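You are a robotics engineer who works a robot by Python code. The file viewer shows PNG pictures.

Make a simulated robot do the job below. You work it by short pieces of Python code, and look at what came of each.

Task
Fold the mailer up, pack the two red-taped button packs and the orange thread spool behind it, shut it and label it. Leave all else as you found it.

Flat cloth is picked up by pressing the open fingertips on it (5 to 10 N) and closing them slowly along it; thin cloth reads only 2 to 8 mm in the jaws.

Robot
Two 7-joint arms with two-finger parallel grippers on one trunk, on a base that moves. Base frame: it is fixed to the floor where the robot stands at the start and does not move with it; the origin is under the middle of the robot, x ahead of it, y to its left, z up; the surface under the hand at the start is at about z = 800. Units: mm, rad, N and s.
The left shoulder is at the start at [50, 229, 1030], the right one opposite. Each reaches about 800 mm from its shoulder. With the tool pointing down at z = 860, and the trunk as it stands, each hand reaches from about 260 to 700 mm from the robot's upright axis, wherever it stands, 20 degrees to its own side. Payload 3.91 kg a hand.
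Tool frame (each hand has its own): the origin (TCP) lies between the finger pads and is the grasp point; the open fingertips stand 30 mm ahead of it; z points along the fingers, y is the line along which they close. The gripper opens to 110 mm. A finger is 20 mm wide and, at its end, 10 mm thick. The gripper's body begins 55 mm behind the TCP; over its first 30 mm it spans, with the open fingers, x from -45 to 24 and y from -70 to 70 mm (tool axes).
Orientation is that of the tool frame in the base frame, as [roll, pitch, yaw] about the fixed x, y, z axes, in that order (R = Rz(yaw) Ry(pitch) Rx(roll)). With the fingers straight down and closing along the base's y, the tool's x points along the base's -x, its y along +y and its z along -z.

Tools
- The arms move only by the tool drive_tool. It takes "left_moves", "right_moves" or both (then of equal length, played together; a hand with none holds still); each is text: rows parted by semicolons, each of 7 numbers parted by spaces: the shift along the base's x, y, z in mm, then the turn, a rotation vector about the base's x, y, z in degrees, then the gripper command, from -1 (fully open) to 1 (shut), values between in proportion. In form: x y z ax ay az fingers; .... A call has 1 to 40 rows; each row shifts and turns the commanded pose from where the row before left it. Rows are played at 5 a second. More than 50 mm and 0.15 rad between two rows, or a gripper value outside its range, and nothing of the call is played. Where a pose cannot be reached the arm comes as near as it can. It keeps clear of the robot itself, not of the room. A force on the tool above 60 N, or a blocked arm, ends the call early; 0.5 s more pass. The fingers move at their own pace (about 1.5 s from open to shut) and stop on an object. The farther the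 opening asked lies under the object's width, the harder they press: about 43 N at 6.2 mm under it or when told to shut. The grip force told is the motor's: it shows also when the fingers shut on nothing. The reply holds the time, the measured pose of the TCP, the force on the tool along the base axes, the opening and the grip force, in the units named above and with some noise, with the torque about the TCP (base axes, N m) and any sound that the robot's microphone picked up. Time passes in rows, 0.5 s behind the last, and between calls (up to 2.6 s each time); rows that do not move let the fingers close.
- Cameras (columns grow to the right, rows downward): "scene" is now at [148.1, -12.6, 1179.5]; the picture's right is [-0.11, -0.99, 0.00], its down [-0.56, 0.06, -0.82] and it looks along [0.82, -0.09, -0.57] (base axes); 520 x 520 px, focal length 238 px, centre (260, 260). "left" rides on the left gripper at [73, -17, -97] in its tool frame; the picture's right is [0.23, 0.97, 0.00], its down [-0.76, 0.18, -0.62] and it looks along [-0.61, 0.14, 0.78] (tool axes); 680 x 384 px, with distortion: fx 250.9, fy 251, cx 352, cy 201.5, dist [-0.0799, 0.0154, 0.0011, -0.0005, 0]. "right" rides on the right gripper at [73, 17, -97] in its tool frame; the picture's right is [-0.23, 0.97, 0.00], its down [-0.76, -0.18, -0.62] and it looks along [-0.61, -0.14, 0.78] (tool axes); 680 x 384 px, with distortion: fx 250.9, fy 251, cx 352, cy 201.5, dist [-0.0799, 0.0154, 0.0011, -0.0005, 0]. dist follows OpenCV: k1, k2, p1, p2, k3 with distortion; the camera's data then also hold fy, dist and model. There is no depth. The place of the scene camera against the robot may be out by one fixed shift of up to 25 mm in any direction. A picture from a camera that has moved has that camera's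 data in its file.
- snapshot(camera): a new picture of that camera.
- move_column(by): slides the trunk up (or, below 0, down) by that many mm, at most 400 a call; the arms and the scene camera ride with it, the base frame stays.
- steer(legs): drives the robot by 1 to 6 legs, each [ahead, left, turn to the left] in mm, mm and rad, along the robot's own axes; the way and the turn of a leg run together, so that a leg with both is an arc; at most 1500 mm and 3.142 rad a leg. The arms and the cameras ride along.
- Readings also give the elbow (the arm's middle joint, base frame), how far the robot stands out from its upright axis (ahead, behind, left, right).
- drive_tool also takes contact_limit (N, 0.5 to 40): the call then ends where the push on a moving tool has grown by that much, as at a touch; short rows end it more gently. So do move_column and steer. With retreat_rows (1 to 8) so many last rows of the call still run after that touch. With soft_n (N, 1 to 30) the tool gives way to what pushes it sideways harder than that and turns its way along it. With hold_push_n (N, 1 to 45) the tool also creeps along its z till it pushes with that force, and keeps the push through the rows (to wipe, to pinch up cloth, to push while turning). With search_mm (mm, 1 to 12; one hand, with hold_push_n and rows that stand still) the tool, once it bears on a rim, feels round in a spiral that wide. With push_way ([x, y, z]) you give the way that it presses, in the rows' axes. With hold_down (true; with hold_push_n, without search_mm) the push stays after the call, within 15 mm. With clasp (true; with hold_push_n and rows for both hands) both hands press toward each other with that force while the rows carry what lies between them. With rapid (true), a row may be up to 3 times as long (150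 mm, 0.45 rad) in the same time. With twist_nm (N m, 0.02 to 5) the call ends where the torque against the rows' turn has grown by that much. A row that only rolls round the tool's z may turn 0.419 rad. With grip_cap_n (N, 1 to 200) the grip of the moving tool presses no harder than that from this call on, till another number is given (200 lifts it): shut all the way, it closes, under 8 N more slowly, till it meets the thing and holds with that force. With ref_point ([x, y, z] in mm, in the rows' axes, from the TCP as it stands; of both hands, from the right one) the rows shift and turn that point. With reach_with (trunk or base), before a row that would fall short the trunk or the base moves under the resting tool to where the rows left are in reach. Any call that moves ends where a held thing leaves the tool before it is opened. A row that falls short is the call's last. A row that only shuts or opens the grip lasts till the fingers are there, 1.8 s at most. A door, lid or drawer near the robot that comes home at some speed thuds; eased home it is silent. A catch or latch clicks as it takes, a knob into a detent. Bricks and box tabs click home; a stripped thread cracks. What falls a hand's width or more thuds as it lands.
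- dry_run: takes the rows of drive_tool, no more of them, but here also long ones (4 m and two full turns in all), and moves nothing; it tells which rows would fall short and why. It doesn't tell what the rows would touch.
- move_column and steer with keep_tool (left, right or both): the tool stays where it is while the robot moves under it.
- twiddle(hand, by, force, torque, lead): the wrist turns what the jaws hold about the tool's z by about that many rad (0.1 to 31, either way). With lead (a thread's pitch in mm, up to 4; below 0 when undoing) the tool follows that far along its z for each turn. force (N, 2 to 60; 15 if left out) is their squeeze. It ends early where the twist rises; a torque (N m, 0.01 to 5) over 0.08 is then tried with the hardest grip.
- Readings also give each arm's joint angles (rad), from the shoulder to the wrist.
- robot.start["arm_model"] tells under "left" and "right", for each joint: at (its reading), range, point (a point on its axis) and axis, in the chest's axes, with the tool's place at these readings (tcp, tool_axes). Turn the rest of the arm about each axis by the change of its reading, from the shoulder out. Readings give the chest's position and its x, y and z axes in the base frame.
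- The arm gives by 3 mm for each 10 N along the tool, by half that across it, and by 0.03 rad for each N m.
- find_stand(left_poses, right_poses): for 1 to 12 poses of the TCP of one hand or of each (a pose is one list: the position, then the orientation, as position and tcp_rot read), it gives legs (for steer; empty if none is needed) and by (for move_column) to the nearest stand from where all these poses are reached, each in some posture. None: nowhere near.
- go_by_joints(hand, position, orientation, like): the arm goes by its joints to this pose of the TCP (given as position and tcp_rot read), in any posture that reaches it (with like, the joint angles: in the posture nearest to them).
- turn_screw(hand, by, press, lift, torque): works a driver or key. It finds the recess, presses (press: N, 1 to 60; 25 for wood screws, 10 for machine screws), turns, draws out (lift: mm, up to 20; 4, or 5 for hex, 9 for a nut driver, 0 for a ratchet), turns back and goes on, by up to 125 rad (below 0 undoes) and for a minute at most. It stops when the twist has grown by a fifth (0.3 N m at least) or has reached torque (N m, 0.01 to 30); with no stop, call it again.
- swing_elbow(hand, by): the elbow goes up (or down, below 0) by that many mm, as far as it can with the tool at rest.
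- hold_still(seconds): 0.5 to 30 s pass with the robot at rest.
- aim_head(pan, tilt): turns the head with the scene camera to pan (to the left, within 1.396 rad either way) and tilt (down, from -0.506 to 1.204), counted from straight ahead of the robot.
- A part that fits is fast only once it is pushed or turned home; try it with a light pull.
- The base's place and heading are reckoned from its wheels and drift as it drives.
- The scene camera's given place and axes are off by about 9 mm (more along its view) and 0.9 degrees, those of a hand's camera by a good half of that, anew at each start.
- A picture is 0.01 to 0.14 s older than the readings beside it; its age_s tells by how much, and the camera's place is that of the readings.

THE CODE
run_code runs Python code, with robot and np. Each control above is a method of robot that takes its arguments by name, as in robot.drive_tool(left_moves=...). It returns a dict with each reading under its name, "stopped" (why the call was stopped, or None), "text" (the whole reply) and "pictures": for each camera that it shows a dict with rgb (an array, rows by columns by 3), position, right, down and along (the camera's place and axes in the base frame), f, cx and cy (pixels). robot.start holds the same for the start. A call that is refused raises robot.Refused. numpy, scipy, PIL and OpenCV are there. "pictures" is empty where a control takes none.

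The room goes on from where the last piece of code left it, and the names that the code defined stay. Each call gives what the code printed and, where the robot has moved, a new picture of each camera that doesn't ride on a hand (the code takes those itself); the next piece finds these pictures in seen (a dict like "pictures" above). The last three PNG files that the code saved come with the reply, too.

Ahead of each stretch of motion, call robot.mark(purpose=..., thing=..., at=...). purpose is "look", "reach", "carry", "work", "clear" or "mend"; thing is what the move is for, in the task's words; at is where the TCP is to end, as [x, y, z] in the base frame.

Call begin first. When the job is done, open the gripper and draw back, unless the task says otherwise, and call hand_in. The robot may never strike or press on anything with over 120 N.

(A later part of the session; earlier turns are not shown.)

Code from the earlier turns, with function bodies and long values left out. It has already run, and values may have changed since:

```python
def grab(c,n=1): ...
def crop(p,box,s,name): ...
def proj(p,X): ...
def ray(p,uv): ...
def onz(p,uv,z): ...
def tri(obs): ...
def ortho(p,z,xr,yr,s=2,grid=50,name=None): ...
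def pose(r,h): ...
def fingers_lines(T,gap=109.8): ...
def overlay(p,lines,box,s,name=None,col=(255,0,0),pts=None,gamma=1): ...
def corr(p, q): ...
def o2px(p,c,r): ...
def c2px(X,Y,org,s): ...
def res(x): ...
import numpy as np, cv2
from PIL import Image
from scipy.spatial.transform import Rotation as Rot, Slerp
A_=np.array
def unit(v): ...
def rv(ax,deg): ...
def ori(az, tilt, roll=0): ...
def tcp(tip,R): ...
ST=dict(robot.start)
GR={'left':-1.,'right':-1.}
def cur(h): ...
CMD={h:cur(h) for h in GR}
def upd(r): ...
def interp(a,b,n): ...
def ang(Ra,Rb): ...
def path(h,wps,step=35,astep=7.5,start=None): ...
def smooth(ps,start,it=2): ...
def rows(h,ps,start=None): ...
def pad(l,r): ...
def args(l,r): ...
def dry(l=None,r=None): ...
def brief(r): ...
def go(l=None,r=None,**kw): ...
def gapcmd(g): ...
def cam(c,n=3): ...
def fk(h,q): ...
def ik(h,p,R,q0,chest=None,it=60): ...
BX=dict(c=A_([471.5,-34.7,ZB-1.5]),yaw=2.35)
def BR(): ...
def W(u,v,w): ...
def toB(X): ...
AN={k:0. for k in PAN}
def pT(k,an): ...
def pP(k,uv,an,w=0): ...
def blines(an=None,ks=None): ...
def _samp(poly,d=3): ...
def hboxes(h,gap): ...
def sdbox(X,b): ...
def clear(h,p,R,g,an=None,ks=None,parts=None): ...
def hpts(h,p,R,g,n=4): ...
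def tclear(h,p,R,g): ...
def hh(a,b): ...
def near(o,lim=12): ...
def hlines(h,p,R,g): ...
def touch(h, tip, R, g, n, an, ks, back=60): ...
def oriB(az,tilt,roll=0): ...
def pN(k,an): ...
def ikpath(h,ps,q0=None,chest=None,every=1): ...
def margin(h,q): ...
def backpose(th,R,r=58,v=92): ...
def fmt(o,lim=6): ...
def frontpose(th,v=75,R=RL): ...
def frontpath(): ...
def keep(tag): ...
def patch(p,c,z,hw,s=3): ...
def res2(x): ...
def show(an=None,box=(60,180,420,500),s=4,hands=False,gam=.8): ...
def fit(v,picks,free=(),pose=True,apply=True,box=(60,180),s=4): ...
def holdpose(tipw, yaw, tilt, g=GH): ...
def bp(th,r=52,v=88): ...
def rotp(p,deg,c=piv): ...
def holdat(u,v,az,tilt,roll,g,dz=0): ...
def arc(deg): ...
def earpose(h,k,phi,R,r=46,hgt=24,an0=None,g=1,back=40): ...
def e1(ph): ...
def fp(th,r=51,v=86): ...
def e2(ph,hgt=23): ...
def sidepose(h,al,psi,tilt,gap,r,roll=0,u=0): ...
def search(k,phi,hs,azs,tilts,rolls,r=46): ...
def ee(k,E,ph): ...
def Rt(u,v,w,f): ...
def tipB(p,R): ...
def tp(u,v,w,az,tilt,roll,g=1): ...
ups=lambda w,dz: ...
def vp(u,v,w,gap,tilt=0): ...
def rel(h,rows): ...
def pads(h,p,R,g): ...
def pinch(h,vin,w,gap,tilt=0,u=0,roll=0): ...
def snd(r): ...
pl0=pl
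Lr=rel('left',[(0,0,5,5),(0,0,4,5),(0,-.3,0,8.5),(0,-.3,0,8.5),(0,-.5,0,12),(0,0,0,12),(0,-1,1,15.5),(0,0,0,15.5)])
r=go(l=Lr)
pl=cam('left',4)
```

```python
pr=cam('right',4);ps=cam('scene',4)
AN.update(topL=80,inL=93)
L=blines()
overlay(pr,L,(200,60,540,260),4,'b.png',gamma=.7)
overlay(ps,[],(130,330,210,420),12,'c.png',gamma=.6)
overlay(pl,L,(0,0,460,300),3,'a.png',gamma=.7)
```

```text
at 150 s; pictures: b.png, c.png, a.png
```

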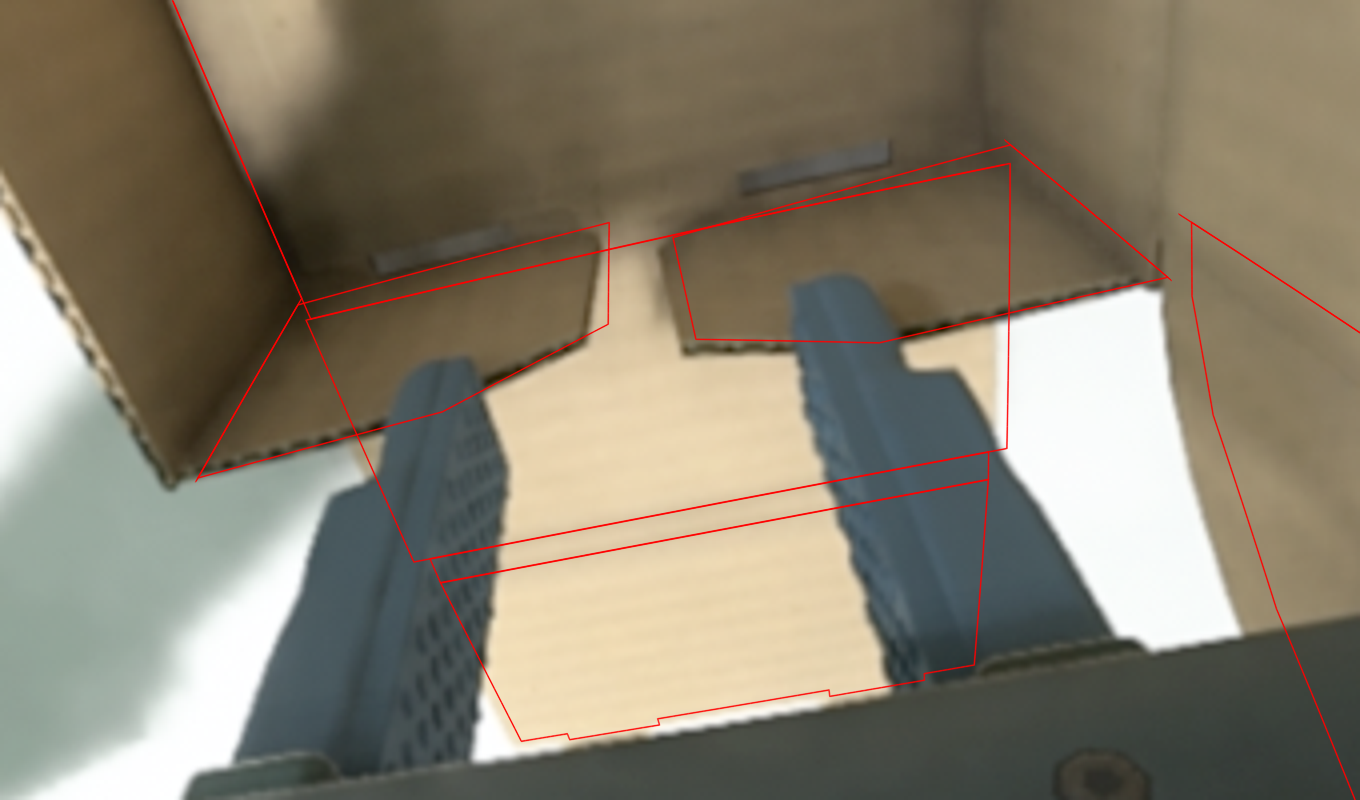

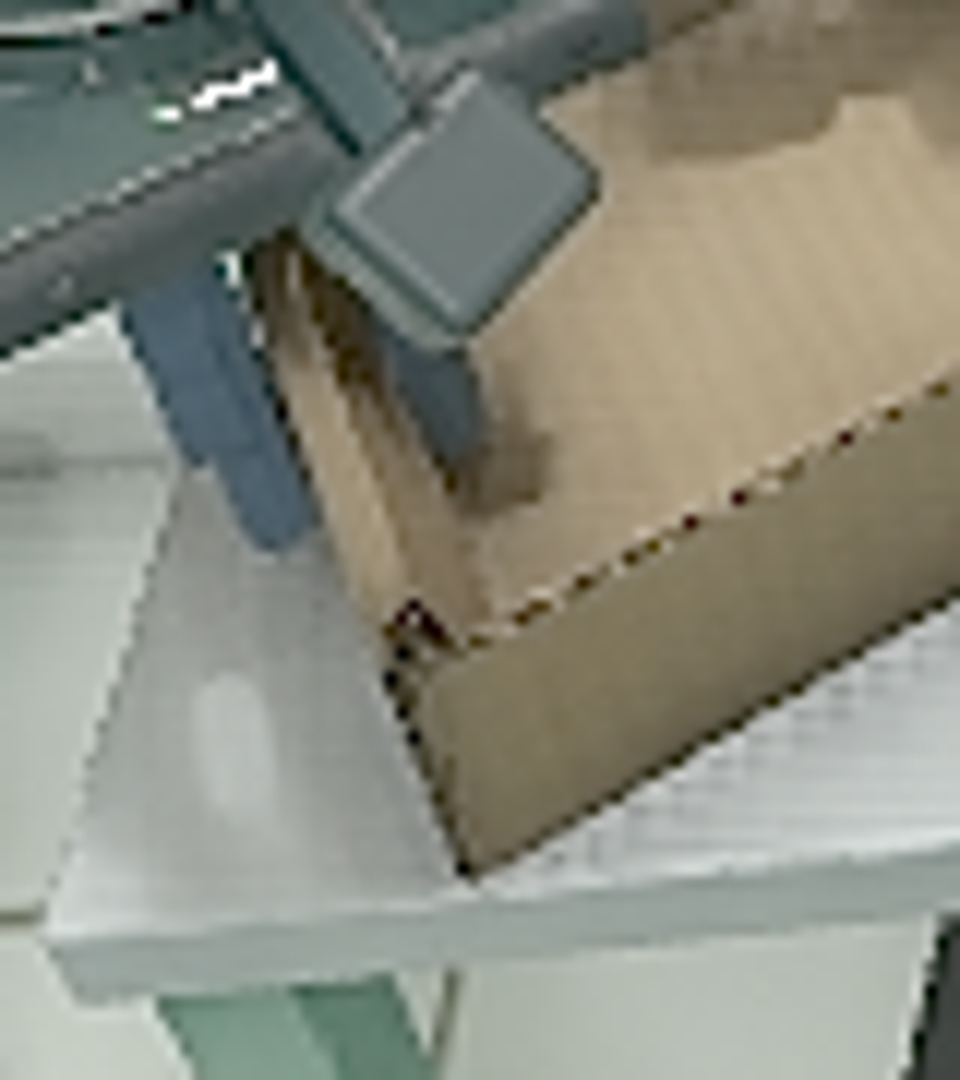

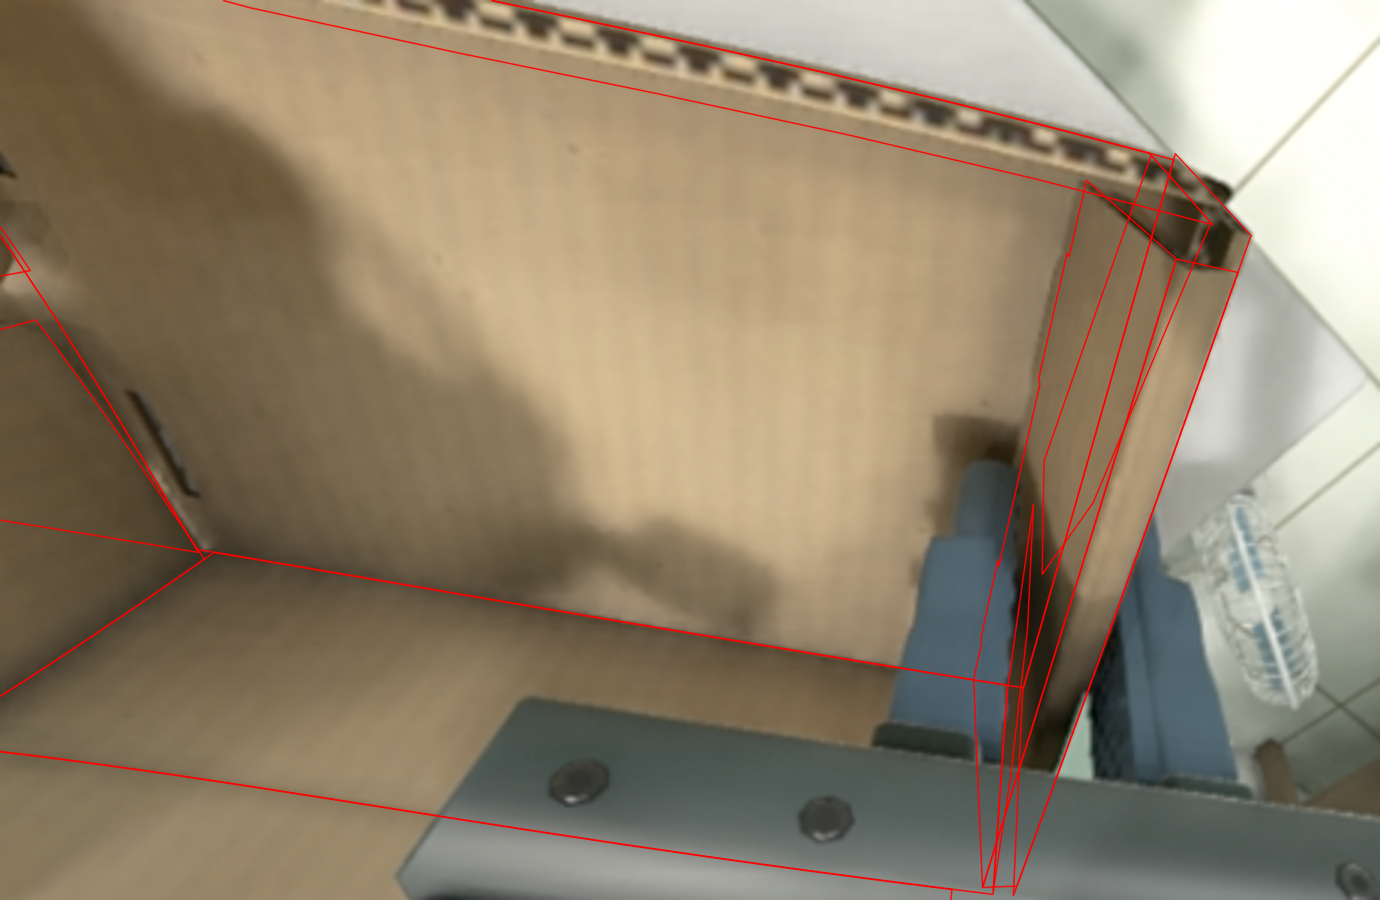

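```python
def px(p,X,box,s): return np.round((proj(p,X)[0]+.5-A_(box[:2]))*s-.5)
print('front top corner',px(ps,pP('front',[(-129.6,105.3)],AN),(130,330),12),'bottom',px(ps,pP('base',[(-66.8,107)],AN),(130,330),12))
for t in (40,55,70,90):
    an={**AN,'topL':t,'inL':173-t}
    print(t,'S',[px(ps,pP(k,[uv],an),(130,330),12) for k,uv in(('sideL',(-67.8,172.3)),('topL',(-63.8,172.3)),('topL',(-63.8,179.7)))],'L',[px(pl,pP(k,[uv],an),(280,20),5) for k,uv in(('sideL',(-67.8,172.3)),('topL',(-63.8,172.3)),('topL',(-63.8,179.7)),('inL',(-60.8,238.3)))])
print(px(pl,pP('front',[(-129.6,105.3)],AN),(280,20),5))
overlay(pl,[],(380,45,430,105),16,'a.png',gamma=.55)
overlay(pl0,[],(370,45,420,105),16,'b.png',gamma=.55)
```

```text
front top corner [409. 650.] bottom [482. 875.]
40 S [array([376., 669.]), array([368., 645.]), array([395., 603.])] L [array([685., 292.]), array([663., 354.]), array([609., 360.]), array([437., 214.])]
55 S [array([376., 669.]), array([368., 645.]), array([406., 604.])] L [array([685., 292.]), array([663., 354.]), array([585., 348.]), array([423., 208.])]
70 S [array([376., 669.]), array([368., 645.]), array([415., 607.])] L [array([685., 292.]), array([663., 354.]), array([568., 338.]), array([414., 203.])]
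90 S [array([376., 669.]), array([368., 645.]), array([422., 615.])] L [array([685., 292.]), array([663., 354.]), array([556., 326.]), array([409., 198.])]
[621. 274.]
at 150 s; pictures: a.png, b.png
```

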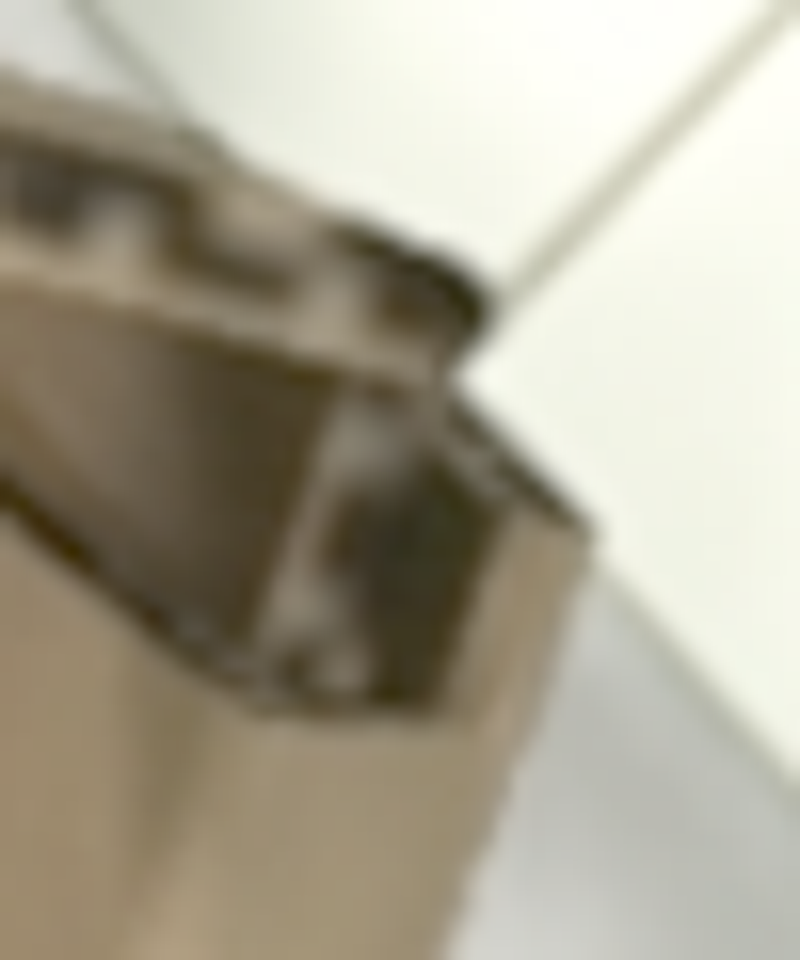

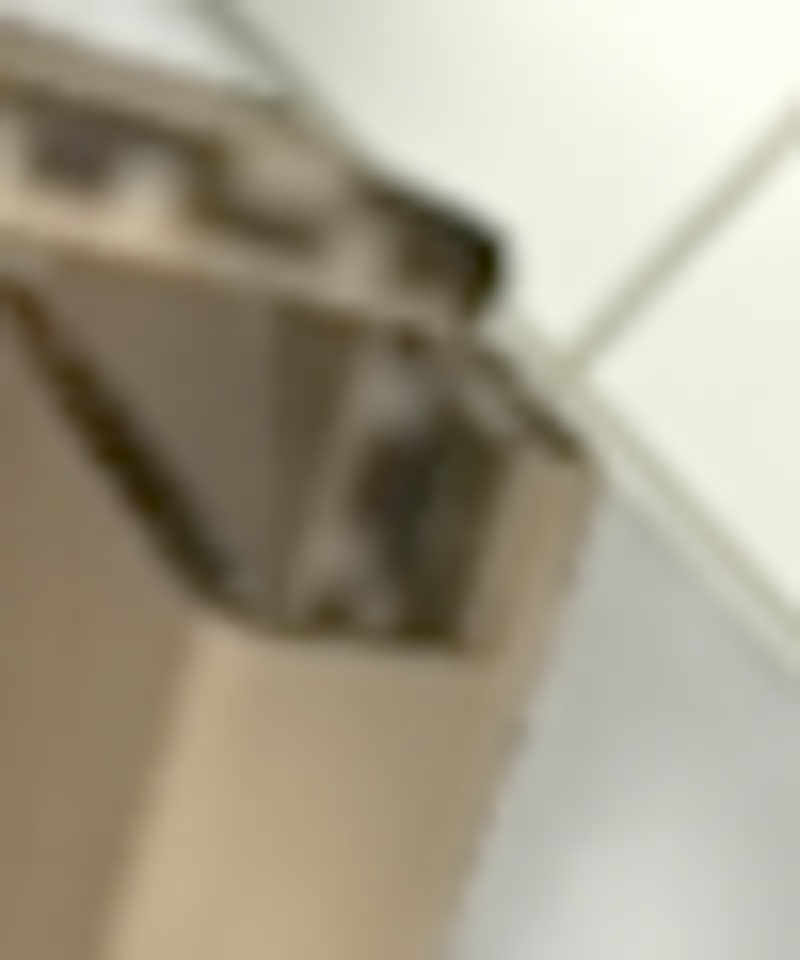

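```python
def relrot(h,start,dp,axB,deg,gap,n):
    p,R=start[:2];tip=p+R[:,2]*30;out=[]
    for i in range(1,n+1):
        f=i/n;R2=Rot.from_rotvec(BR()@A_(axB,float)*np.radians(deg*f)).as_matrix()@R
        out.append((tcp(tip+BR()@A_(dp,float)*f,R2),R2,gapcmd(gap)))
    return out
Rr=relrot('right',CMD['right'],(2.5,0,-2.2),(0,-1,0),3.5,38.5,4)
print(pads('right',*CMD['right'],GR['right']),pads('right',*Rr[-1]))
robot.mark(purpose='work',thing='front wall of the mailer, drawn upright by its right ear',at=[float(x) for x in Rr[-1][0]])
r=go(r=Rr);snd(r)
pl=cam('left',3);overlay(pl,blines(),(280,20,460,260),5,'a.png',gamma=.7)
pr=cam('right',3);overlay(pr,blines(),(200,60,540,260),4,'b.png',gamma=.7)
```

```text
[array([ -23.1, -104.3,   53.6]), array([  20.4, -104.4,   53.6])] [array([ -18. , -104.3,   50.2]), array([  20.4, -104.4,   52.6])]
t 151.3 stopped: None | right joints allow a turn about the tool's z of: [4.014, -1.92]
  left [424.2 135.8 849.9] err [0.9 0.2 1.4] 0.1deg F [0.7, -1.3, 0.0] gap 15.9 0.6 q [1.681, 0.63, -1.946, 1.874, -1.576, 1.248, -1.414]
  right [522.8 -47.9 888.2] err [ 0.1 -0.3  5.4] 0.4deg F [2.1, -1.0, 16.8] gap 37.1 0.0 q [1.435, 0.314, -1.478, 1.379, -1.74, 1.536, -1.012]
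extra: []
at 151 s; pictures: scene, a.png, b.png
```

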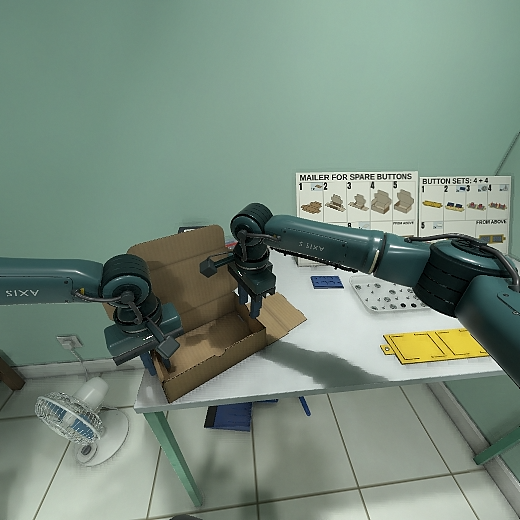

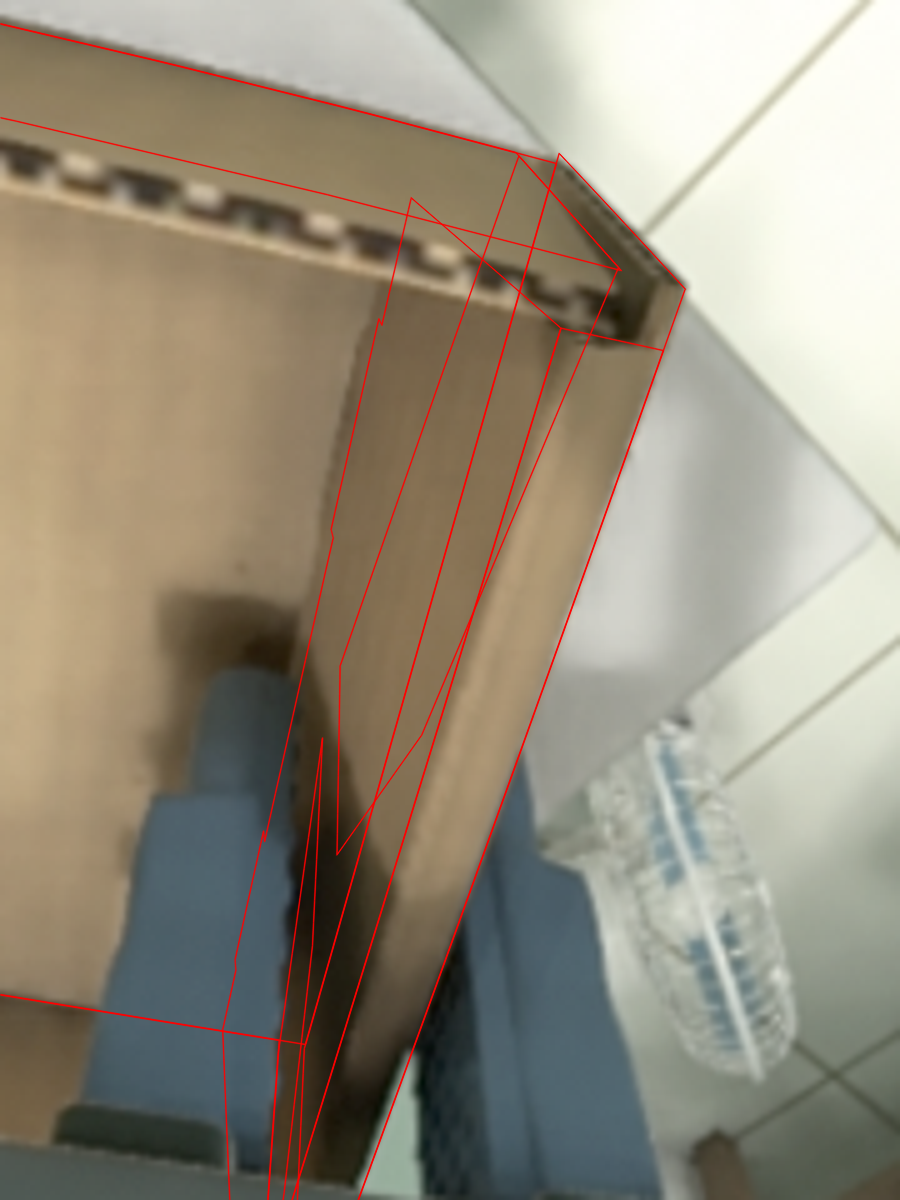

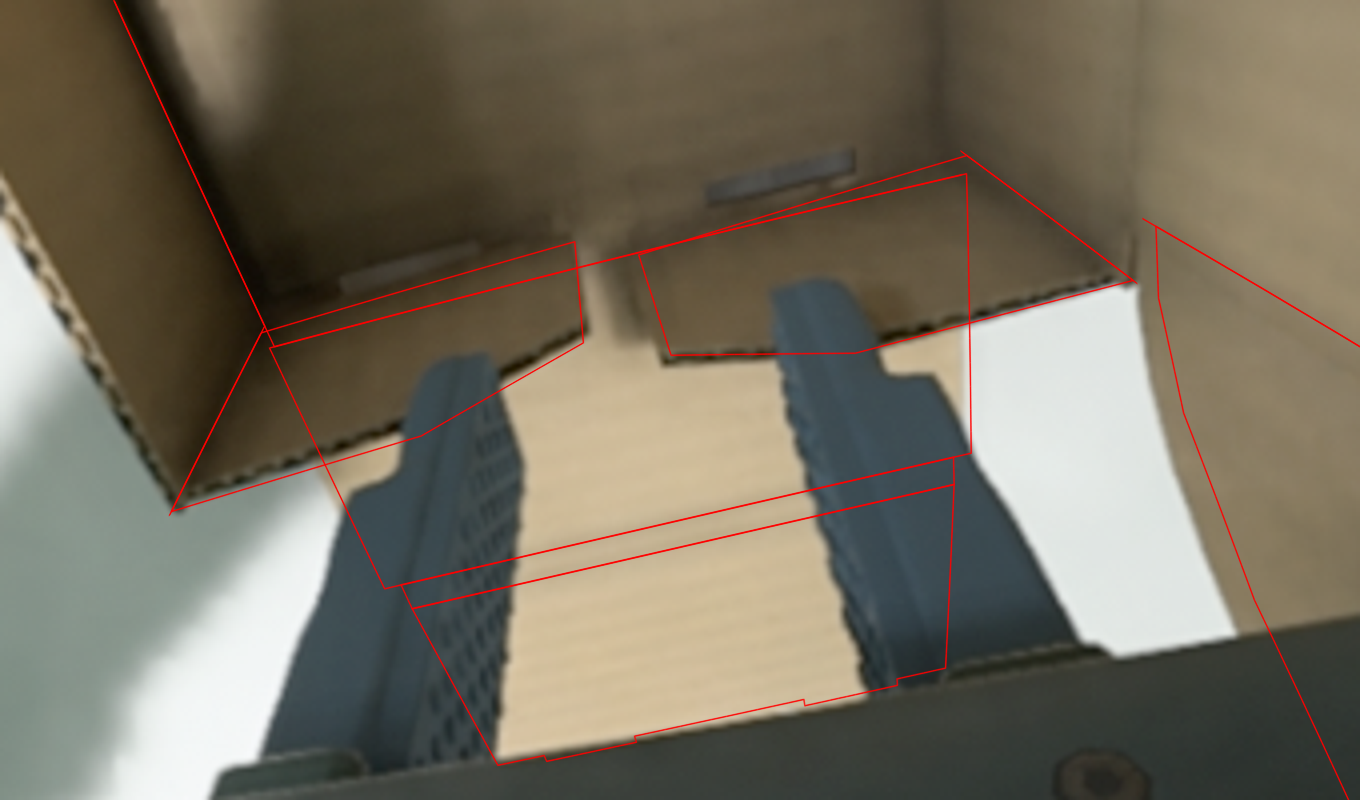

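```python
Lr=rel('left',[(0,1,0,4),(0,1,0,4),(0,0,0,4),(0,0,0,4)]+[(0,0,-3.5,4)]*4+[(0,0,0,4)]*2)
robot.mark(purpose='work',thing='left inner wall of the mailer, tabs into their slots',at=[float(x) for x in Lr[-1][0]+[0,0,8]])
r=go(l=Lr,grip_cap_n=13,contact_limit=38);snd(r)
pl=cam('left',3);overlay(pl,[],(280,20,460,260),5,'a.png',gamma=.7)
```

```text
t 153.5 stopped: None | left joints allow a turn about the tool's z of: [1.571, -4.363]
  left [422.8 137.8 847.3] err [ 0.5  0.4 12.8] 0.4deg F [-5.6, 4.5, 28.4] gap 8.5 19.5 q [1.712, 0.628, -1.981, 1.881, -1.564, 1.227, -1.415]
  right [522.5 -47.8 888.2] err [-0.2 -0.2  5.4] 0.7deg F [4.7, 0.9, 14.5] gap 36.8 0.1 q [1.438, 0.314, -1.477, 1.379, -1.74, 1.538, -1.012]
extra: []
at 154 s; pictures: scene, a.png
```

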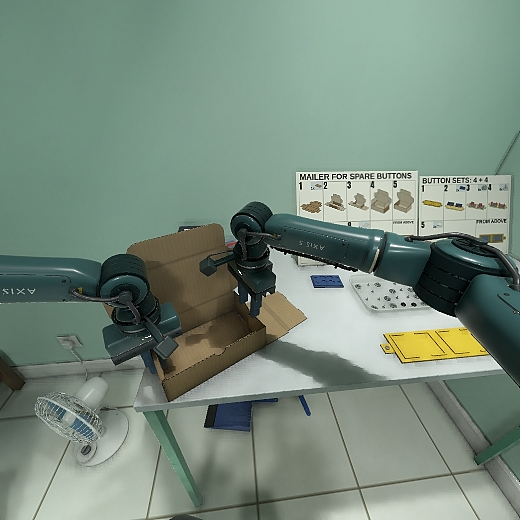

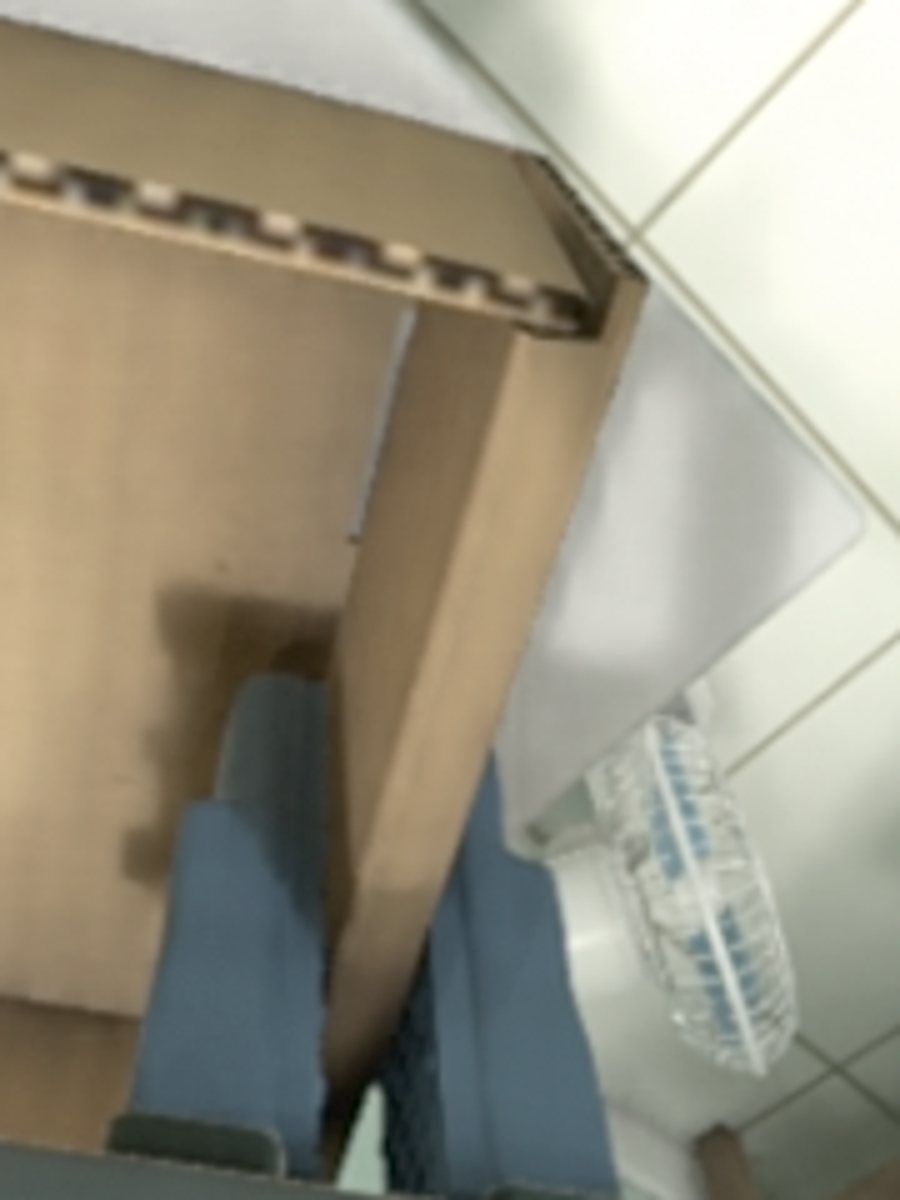

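```python
def orthoB(p,w,ur,vr,s=20,grid=5,name=None,gam=.6,ret=False):
    us=np.arange(ur[1],ur[0],-1/s);vs=np.arange(vr[1],vr[0],-1/s)
    V,U=np.meshgrid(vs,us)
    X=BX['c']+np.stack([U.ravel(),V.ravel(),np.full(U.size,w)],-1)@BR().T
    u=proj(p,X).reshape(*U.shape,2).astype(np.float32)
    im=cv2.remap(p['rgb'],u[...,0],u[...,1],cv2.INTER_CUBIC)
    raw=im.copy();im=(255*(im/255.)**gam).astype(np.uint8)
    if grid:
        for x in range(int(np.ceil(ur[0]/grid))*grid,ur[1],grid):
            rr=int((ur[1]-x)*s);cv2.line(im,(0,rr),(12,rr),(0,0,255),1);cv2.putText(im,str(x),(14,rr+4),0,.45,(255,0,0),1)
        for y in range(int(np.ceil(vr[0]/grid))*grid,vr[1],grid):
            c=int((vr[1]-y)*s);cv2.line(im,(c,0),(c,im.shape[0]),(0,0,255),1);cv2.putText(im,str(y),(c+2,14),0,.45,(255,0,0),1)
    if name: Image.fromarray(im).save(name)
    return (raw,us,vs) if ret else im
pl=cam('left',8);pr=cam('right',8)
a=orthoB(pl,1.5,(-60,-10),(88,112),18);b=orthoB(pr,1.5,(10,60),(-112,-88),18);c=orthoB(pl,1.5,(10,60),(-112,-88),18)
Image.fromarray(np.concatenate([a,b,c],1)).save('a.png')
raw,us,vs=orthoB(pl,1.5,(-45,-27),(94,108),4,ret=True);pf=raw.mean(0);print(np.c_[vs,pf[:,2]-pf[:,0],pf.mean(1)].round(1)[::2].tolist())
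raw,us,vs=orthoB(pr,1.5,(27,43),(-108,-94),4,ret=True);pf=raw.mean(0);print(np.c_[vs,pf[:,2]-pf[:,0],pf.mean(1)].round(1)[::2].tolist())
print(toB(pl['position']),toB(pr['position']))
```

```text
[[108.0, -43.4, 66.7], [107.5, -43.2, 65.4], [107.0, -42.8, 64.9], [106.5, -42.2, 64.2], [106.0, -41.7, 62.6], [105.5, -41.0, 62.2], [105.0, -40.0, 61.5], [104.5, -39.2, 60.6], [104.0, -37.9, 59.1], [103.5, -36.4, 57.8], [103.0, -33.6, 55.8], [102.5, -28.5, 53.5], [102.0, -22.0, 59.3], [101.5, -17.5, 77.3], [101.0, -19.0, 88.4], [100.5, -25.4, 87.0], [100.0, -33.1, 84.2], [99.5, -38.2, 83.9], [99.0, -40.6, 84.7], [98.5, -41.4, 85.6], [98.0, -42.0, 85.8], [97.5, -42.5, 85.9], [97.0, -42.9, 86.5], [96.5, -43.0, 87.1], [96.0, -43.3, 87.8], [95.5, -43.6, 89.0], [95.0, -44.6, 90.5], [94.5, -45.8, 91.9]]
[[-94.0, -28.4, 53.9], [-94.5, -27.9, 52.9], [-95.0, -27.3, 51.8], [-95.5, -26.5, 50.6], [-96.0, -26.3, 49.7], [-96.5, -26.0, 48.9], [-97.0, -25.8, 48.5], [-97.5, -25.6, 48.3], [-98.0, -25.3, 48.2], [-98.5, -25.4, 48.6], [-99.0, -24.9, 49.1], [-99.5, -23.4, 49.5], [-100.0, -20.7, 49.7], [-100.5, -17.0, 49.0], [-101.0, -12.7, 47.6], [-101.5, -9.0, 47.0], [-102.0, -6.1, 47.2], [-102.5, -4.6, 47.7], [-103.0, -4.3, 48.2], [-103.5, -4.7, 48.1], [-104.0, -6.1, 44.9], [-104.5, -8.6, 36.8], [-105.0, -11.6, 29.1], [-105.5, -15.1, 29.5], [-106.0, -18.0, 34.1], [-106.5, -19.6, 36.4], [-107.0, -20.4, 36.1], [-107.5, -20.8, 35.2]]
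[-81.496  88.705 146.297] [  2.946 -39.502 182.827]
at 154 s; pictures: a.png
```

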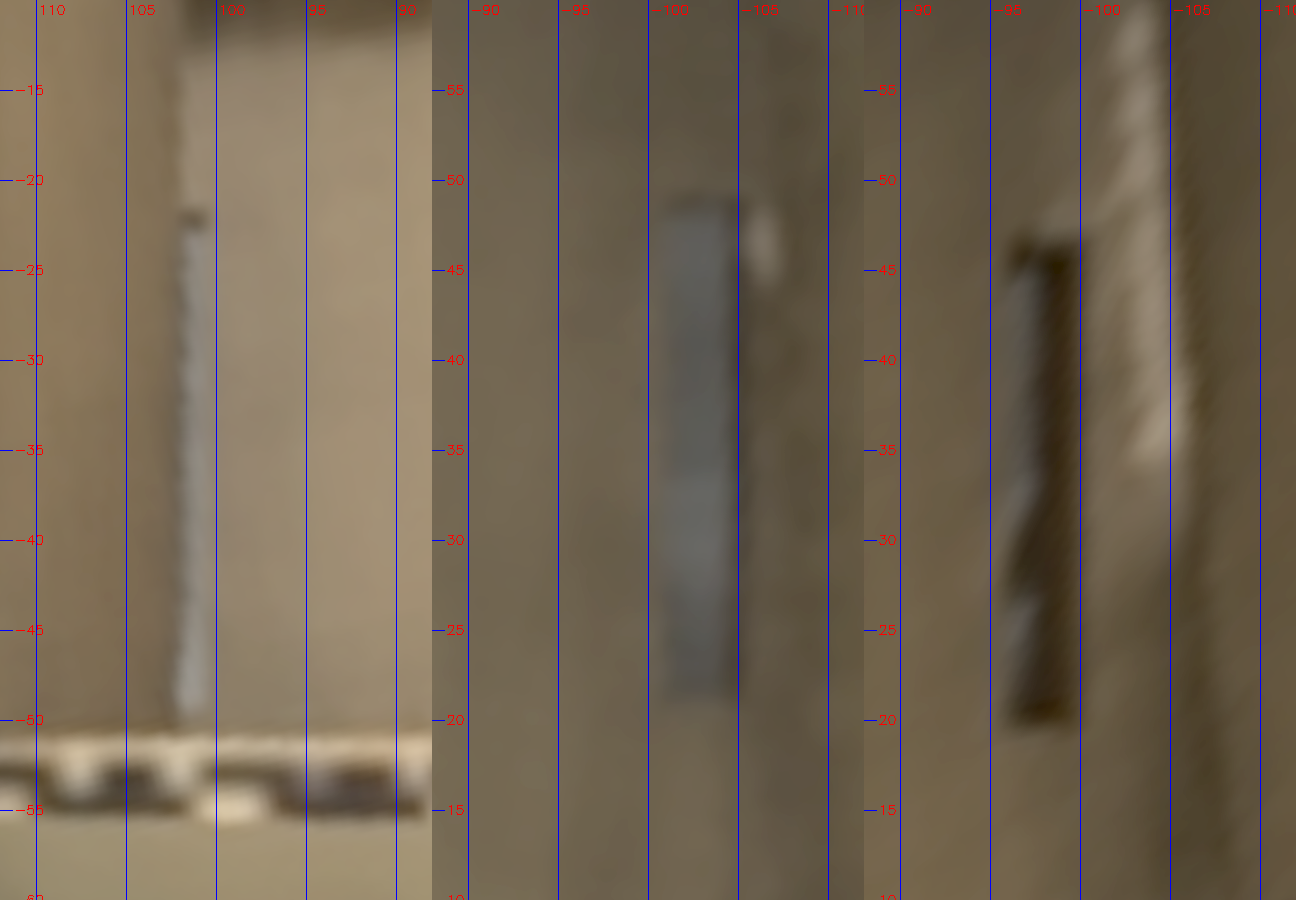

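```python
Lr=rel('left',[(0,0,0,7.6)]*3+[(0,0,-2,7.6)]*2+[(0,0,0,7.6)]*2)
r=go(l=Lr,grip_cap_n=7);snd(r)
pl=cam('left',4);overlay(pl,[],(280,20,460,260),5,'a.png',gamma=.7)
print(tipB(*cur('left')[:2]))
```

```text
t 156.0 stopped: None | left joints allow a turn about the tool's z of: [1.571, -4.363]
  left [423.8 137.8 844.3] err [ 1.5  0.4 13.8] 0.7deg F [-6.6, 6.3, 31.0] gap 8.9 20.4 q [1.703, 0.625, -1.979, 1.876, -1.571, 1.23, -1.414]
  right [522.5 -47.7 888.1] err [-0.2 -0.1  5.3] 0.7deg F [4.9, 0.9, 14.7] gap 37.1 0.1 q [1.438, 0.314, -1.477, 1.379, -1.74, 1.538, -1.012]
extra: []
[  1.8 105.8  12.8]
at 156 s; pictures: scene, a.png
```

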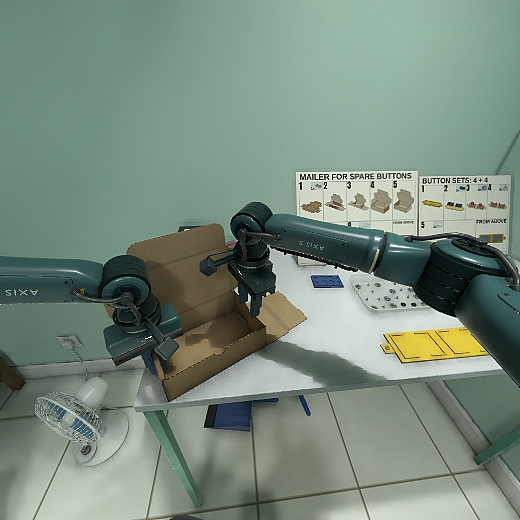

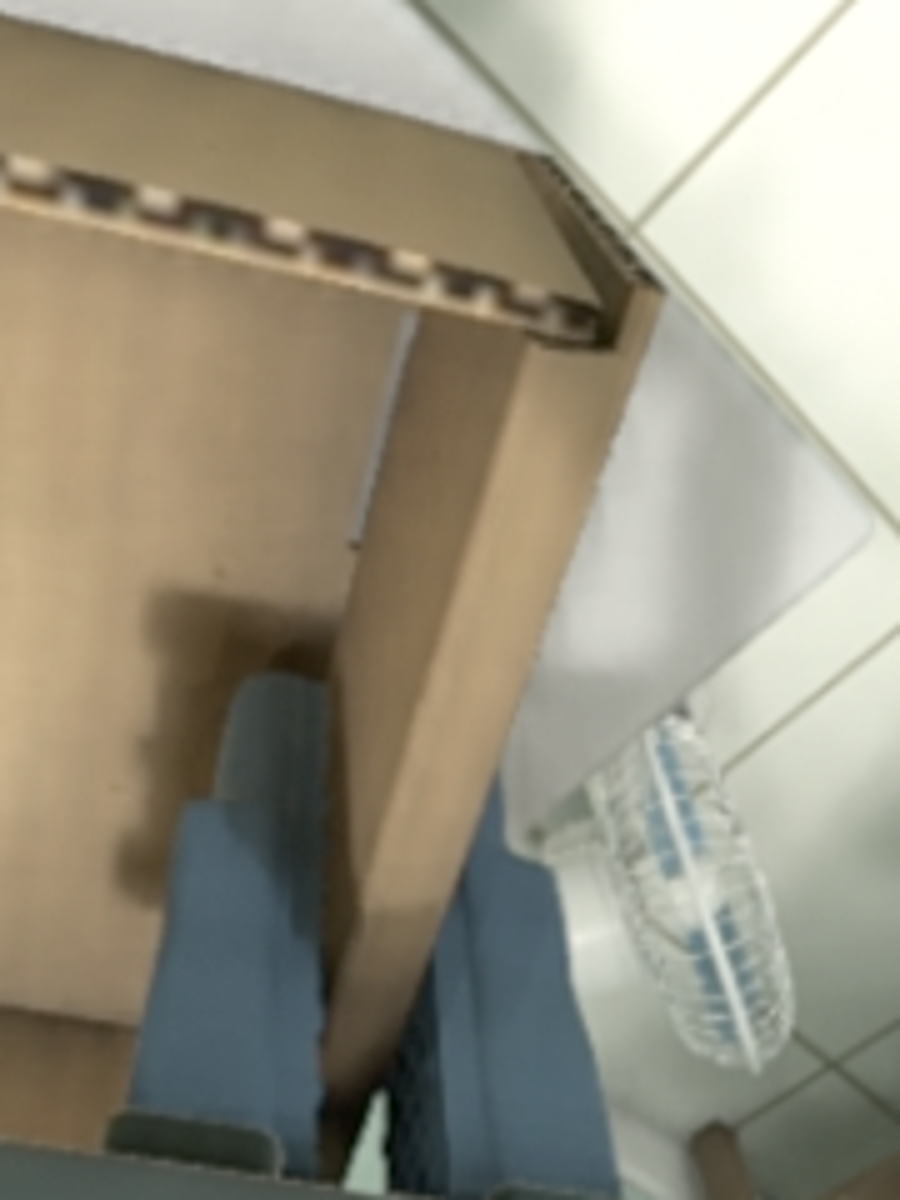

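```python
Lr=rel('left',[(0,-.3,1.5,10.7)]+[(0,0,0,10.7)]*4)
r=go(l=Lr);snd(r)
pl=cam('left',4);overlay(pl,[],(280,20,460,260),5,'a.png',gamma=.7)
print(tipB(*cur('left')[:2]))
```

```text
t 158.1 stopped: None | left joints allow a turn about the tool's z of: [1.571, -4.363]
  left [422.6 137.1 833. ] err [ 0.1 -0.   1. ] 0.2deg F [1.2, -1.1, -0.3] gap 11.0 2.9 q [1.682, 0.623, -1.988, 1.876, -1.59, 1.208, -1.405]
  right [522.7 -47.7 888.2] err [-0.  -0.1  5.4] 0.4deg F [1.1, 0.4, 17.0] gap 37.1 0.0 q [1.44, 0.316, -1.477, 1.382, -1.737, 1.541, -1.011]
extra: []
[  0.2 105.7   1.5]
at 158 s; pictures: scene, a.png
```

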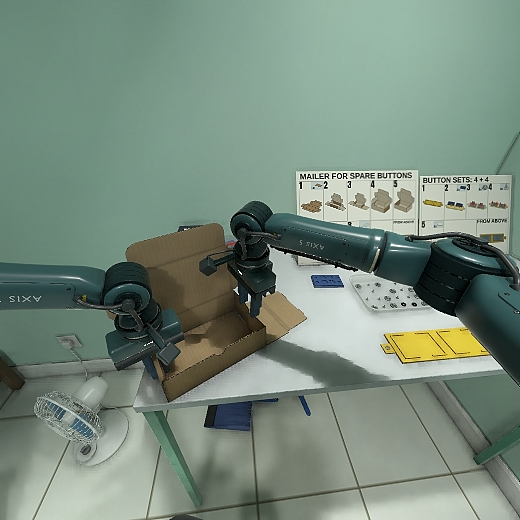

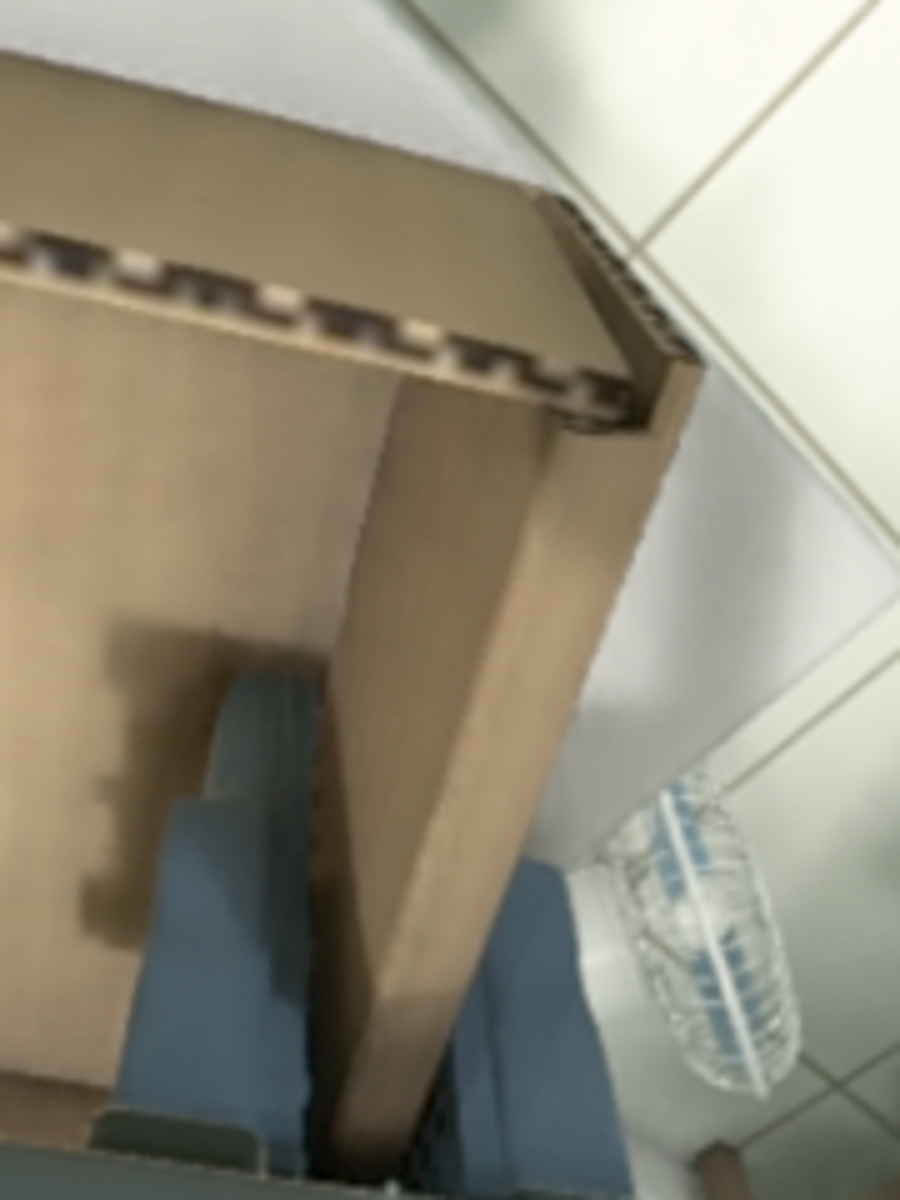

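```python
pl1=pl
Lr=rel('left',[(0,-.8,0,15.5),(0,-.8,0,15.5),(0,0,3,15.5),(0,0,0,15.5)])
r=go(l=Lr);snd(r)
pl=cam('left',6);overlay(pl,[],(280,20,460,260),5,'a.png',gamma=.7)
print(pads('left',*cur('left')[:2],gapcmd(r['left_finger_gap'])))
a=orthoB(pl1,1.5,(-60,-5),(88,112),16);b=orthoB(pl,1.5,(-60,-5),(88,112),16)
Image.fromarray(np.concatenate([a,b],1)).save('b.png')
```

```text
t 160.1 stopped: None | left joints allow a turn about the tool's z of: [1.571, -4.363]
  left [422.1 134.5 834.9] err [-1.1 -1.2 -0.1] 0.3deg F [-1.3, 0.2, -0.3] gap 15.5 1.4 q [1.686, 0.618, -1.983, 1.876, -1.588, 1.211, -1.4]
  right [522.8 -47.9 888.2] err [ 0.1 -0.3  5.4] 0.4deg F [0.8, 0.3, 16.5] gap 37.1 0.1 q [1.44, 0.316, -1.477, 1.382, -1.738, 1.541, -1.011]
extra: []
[array([-1.5, 95.8,  3.4]), array([ -1.5, 111.3,   3.4])]
at 160 s; pictures: scene, a.png, b.png
```

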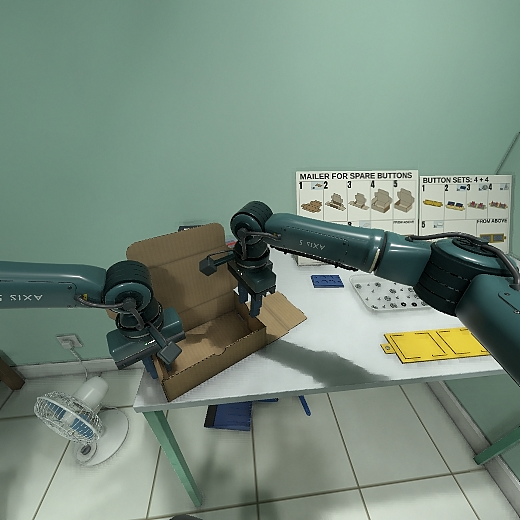

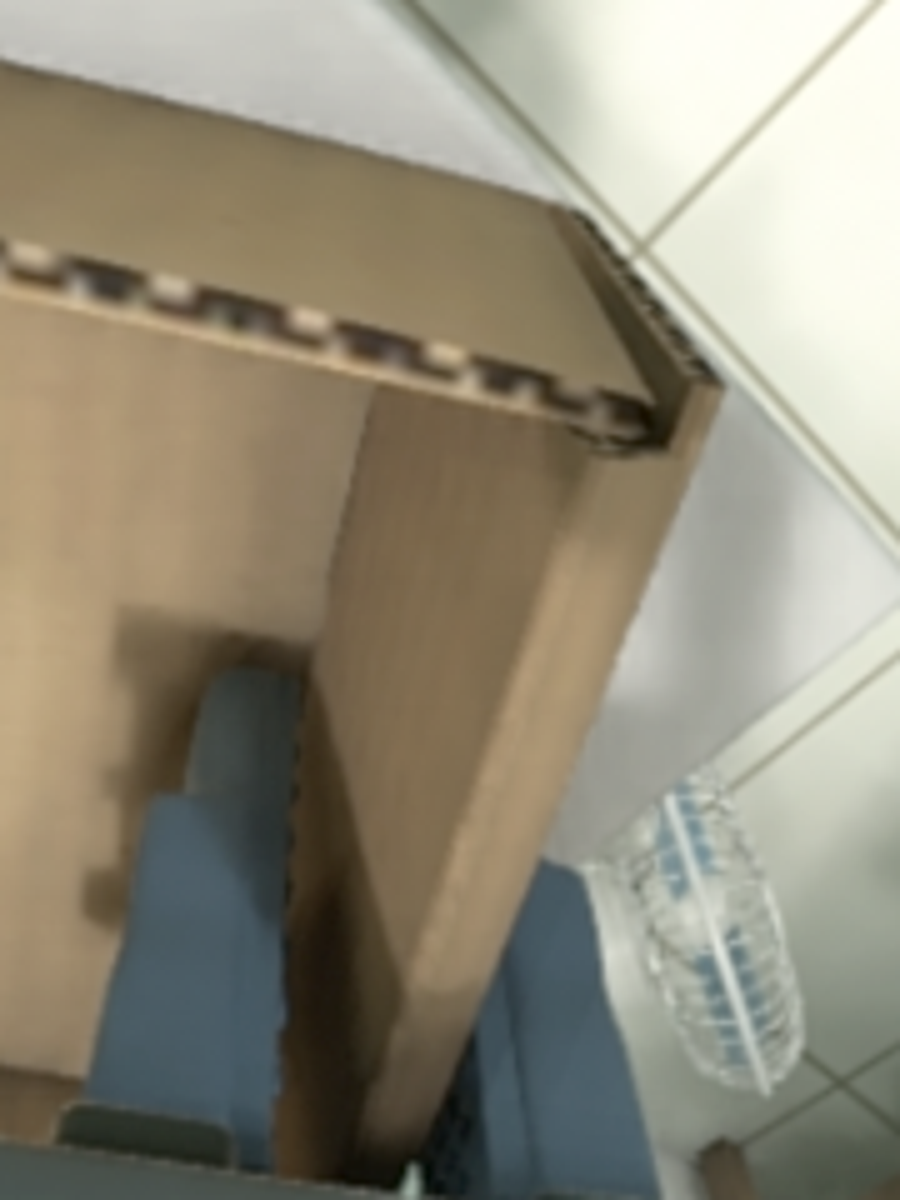

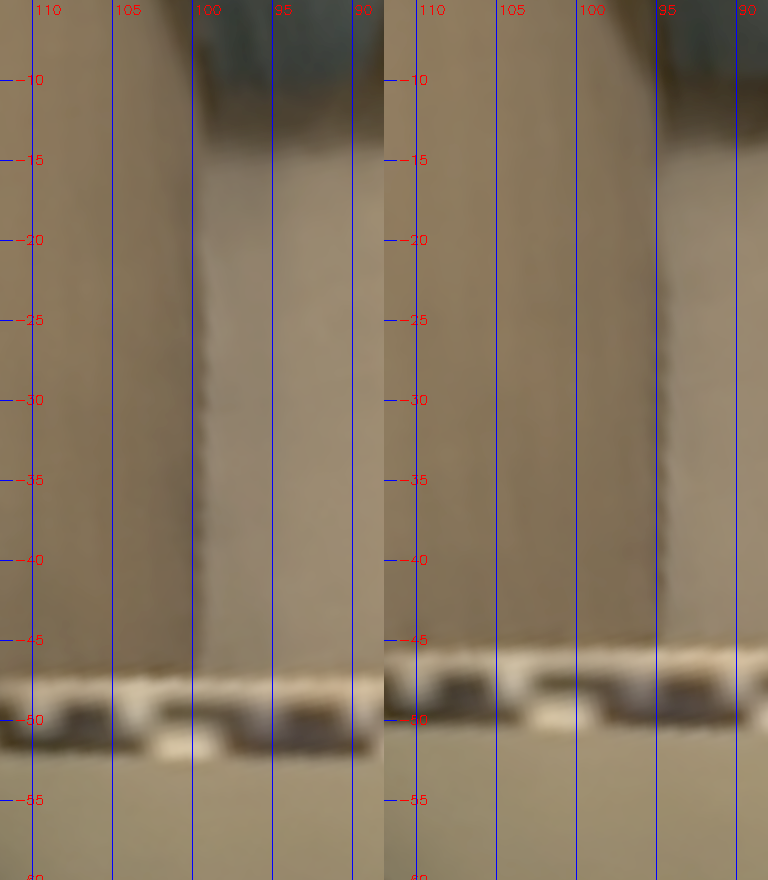

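```python
AN.update(front=91,back=90,sideL=90,topL=70,inL=110,feL=90,beL=90)
def toppress(h,u,v,w,az,tilt,roll):
    R=oriB(az,tilt,roll)
    c=A_([[sx*10,sy*10,0] for sx in(1,-1) for sy in(1,-1)])@R.T
    z=c[:,2];o=np.argsort(z);low=c[o[:2]].mean(0) if z[o[1]]-z[o[0]]<4 else c[o[0]]
    return (tcp(W(u,v,w)-low,R),R,1.0)
res=[]
qR=ST['right_joint angles'] if isinstance(ST,dict) and 'right_joint angles' in ST else r['right_joint angles']
for uL in (0,12,24):
  for wL in (20,32):
    Lp=pinch('left',101.5,wL,9,0,uL)
    for uR in (-45,-35):
      for az in (30,45,60,75,90):
        for tilt in (40,50,58,66):
            Rp=toppress('right',uR,104,66,az,tilt,-az if False else az-180)
            d=hh(Lp,Rp)
            res.append((d,uL,wL,uR,az,tilt))
R_=oriB(45,55,-135);print(np.round(BR().T@R_,2));R_=oriB(90,55,-90);print(np.round(BR().T@R_,2));R_=oriB(45,55,-45);print(np.round(BR().T@R_,2))
for uL in (0,12,24):
    print(sorted([x for x in res if x[1]==uL],reverse=True)[:8])
```

```text
[[ 0.41  0.71  0.58]
 [ 0.41 -0.71  0.58]
 [ 0.82  0.   -0.57]]
[[-0.    1.    0.  ]
 [ 0.57  0.    0.82]
 [ 0.82  0.   -0.57]]
[[-0.71  0.41  0.58]
 [ 0.71  0.41  0.58]
 [-0.    0.82 -0.57]]
[(np.float64(4.4), 0, 20, -45, 75, 66), (np.float64(2.9), 0, 20, -45, 60, 66), (np.float64(2.2), 0, 32, -45, 60, 66), (np.float64(2.1), 0, 32, -45, 45, 66), (np.float64(2.0), 0, 20, -35, 75, 66), (np.float64(1.9), 0, 20, -45, 90, 66), (np.float64(1.5), 0, 32, -35, 45, 66), (np.float64(0.2), 0, 32, -35, 90, 66)]
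[(np.float64(8.4), 12, 20, -45, 60, 66), (np.float64(8.2), 12, 32, -45, 60, 66), (np.float64(7.2), 12, 20, -45, 75, 66), (np.float64(6.4), 12, 20, -45, 30, 66), (np.float64(5.5), 12, 20, -45, 45, 66), (np.float64(4.8), 12, 20, -35, 75, 66), (np.float64(3.8), 12, 20, -35, 60, 66), (np.float64(3.4), 12, 32, -35, 45, 66)]
[(np.float64(16.2), 24, 20, -45, 30, 66), (np.float64(14.0), 24, 20, -45, 60, 66), (np.float64(13.4), 24, 20, -45, 45, 66), (np.float64(12.8), 24, 32, -45, 30, 66), (np.float64(11.0), 24, 32, -45, 60, 66), (np.float64(10.2), 24, 32, -45, 45, 66), (np.float64(9.3), 24, 20, -35, 60, 66), (np.float64(9.2), 24, 32, -35, 60, 66)]
at 160 s; pictures: none, as the robot has not moved
```

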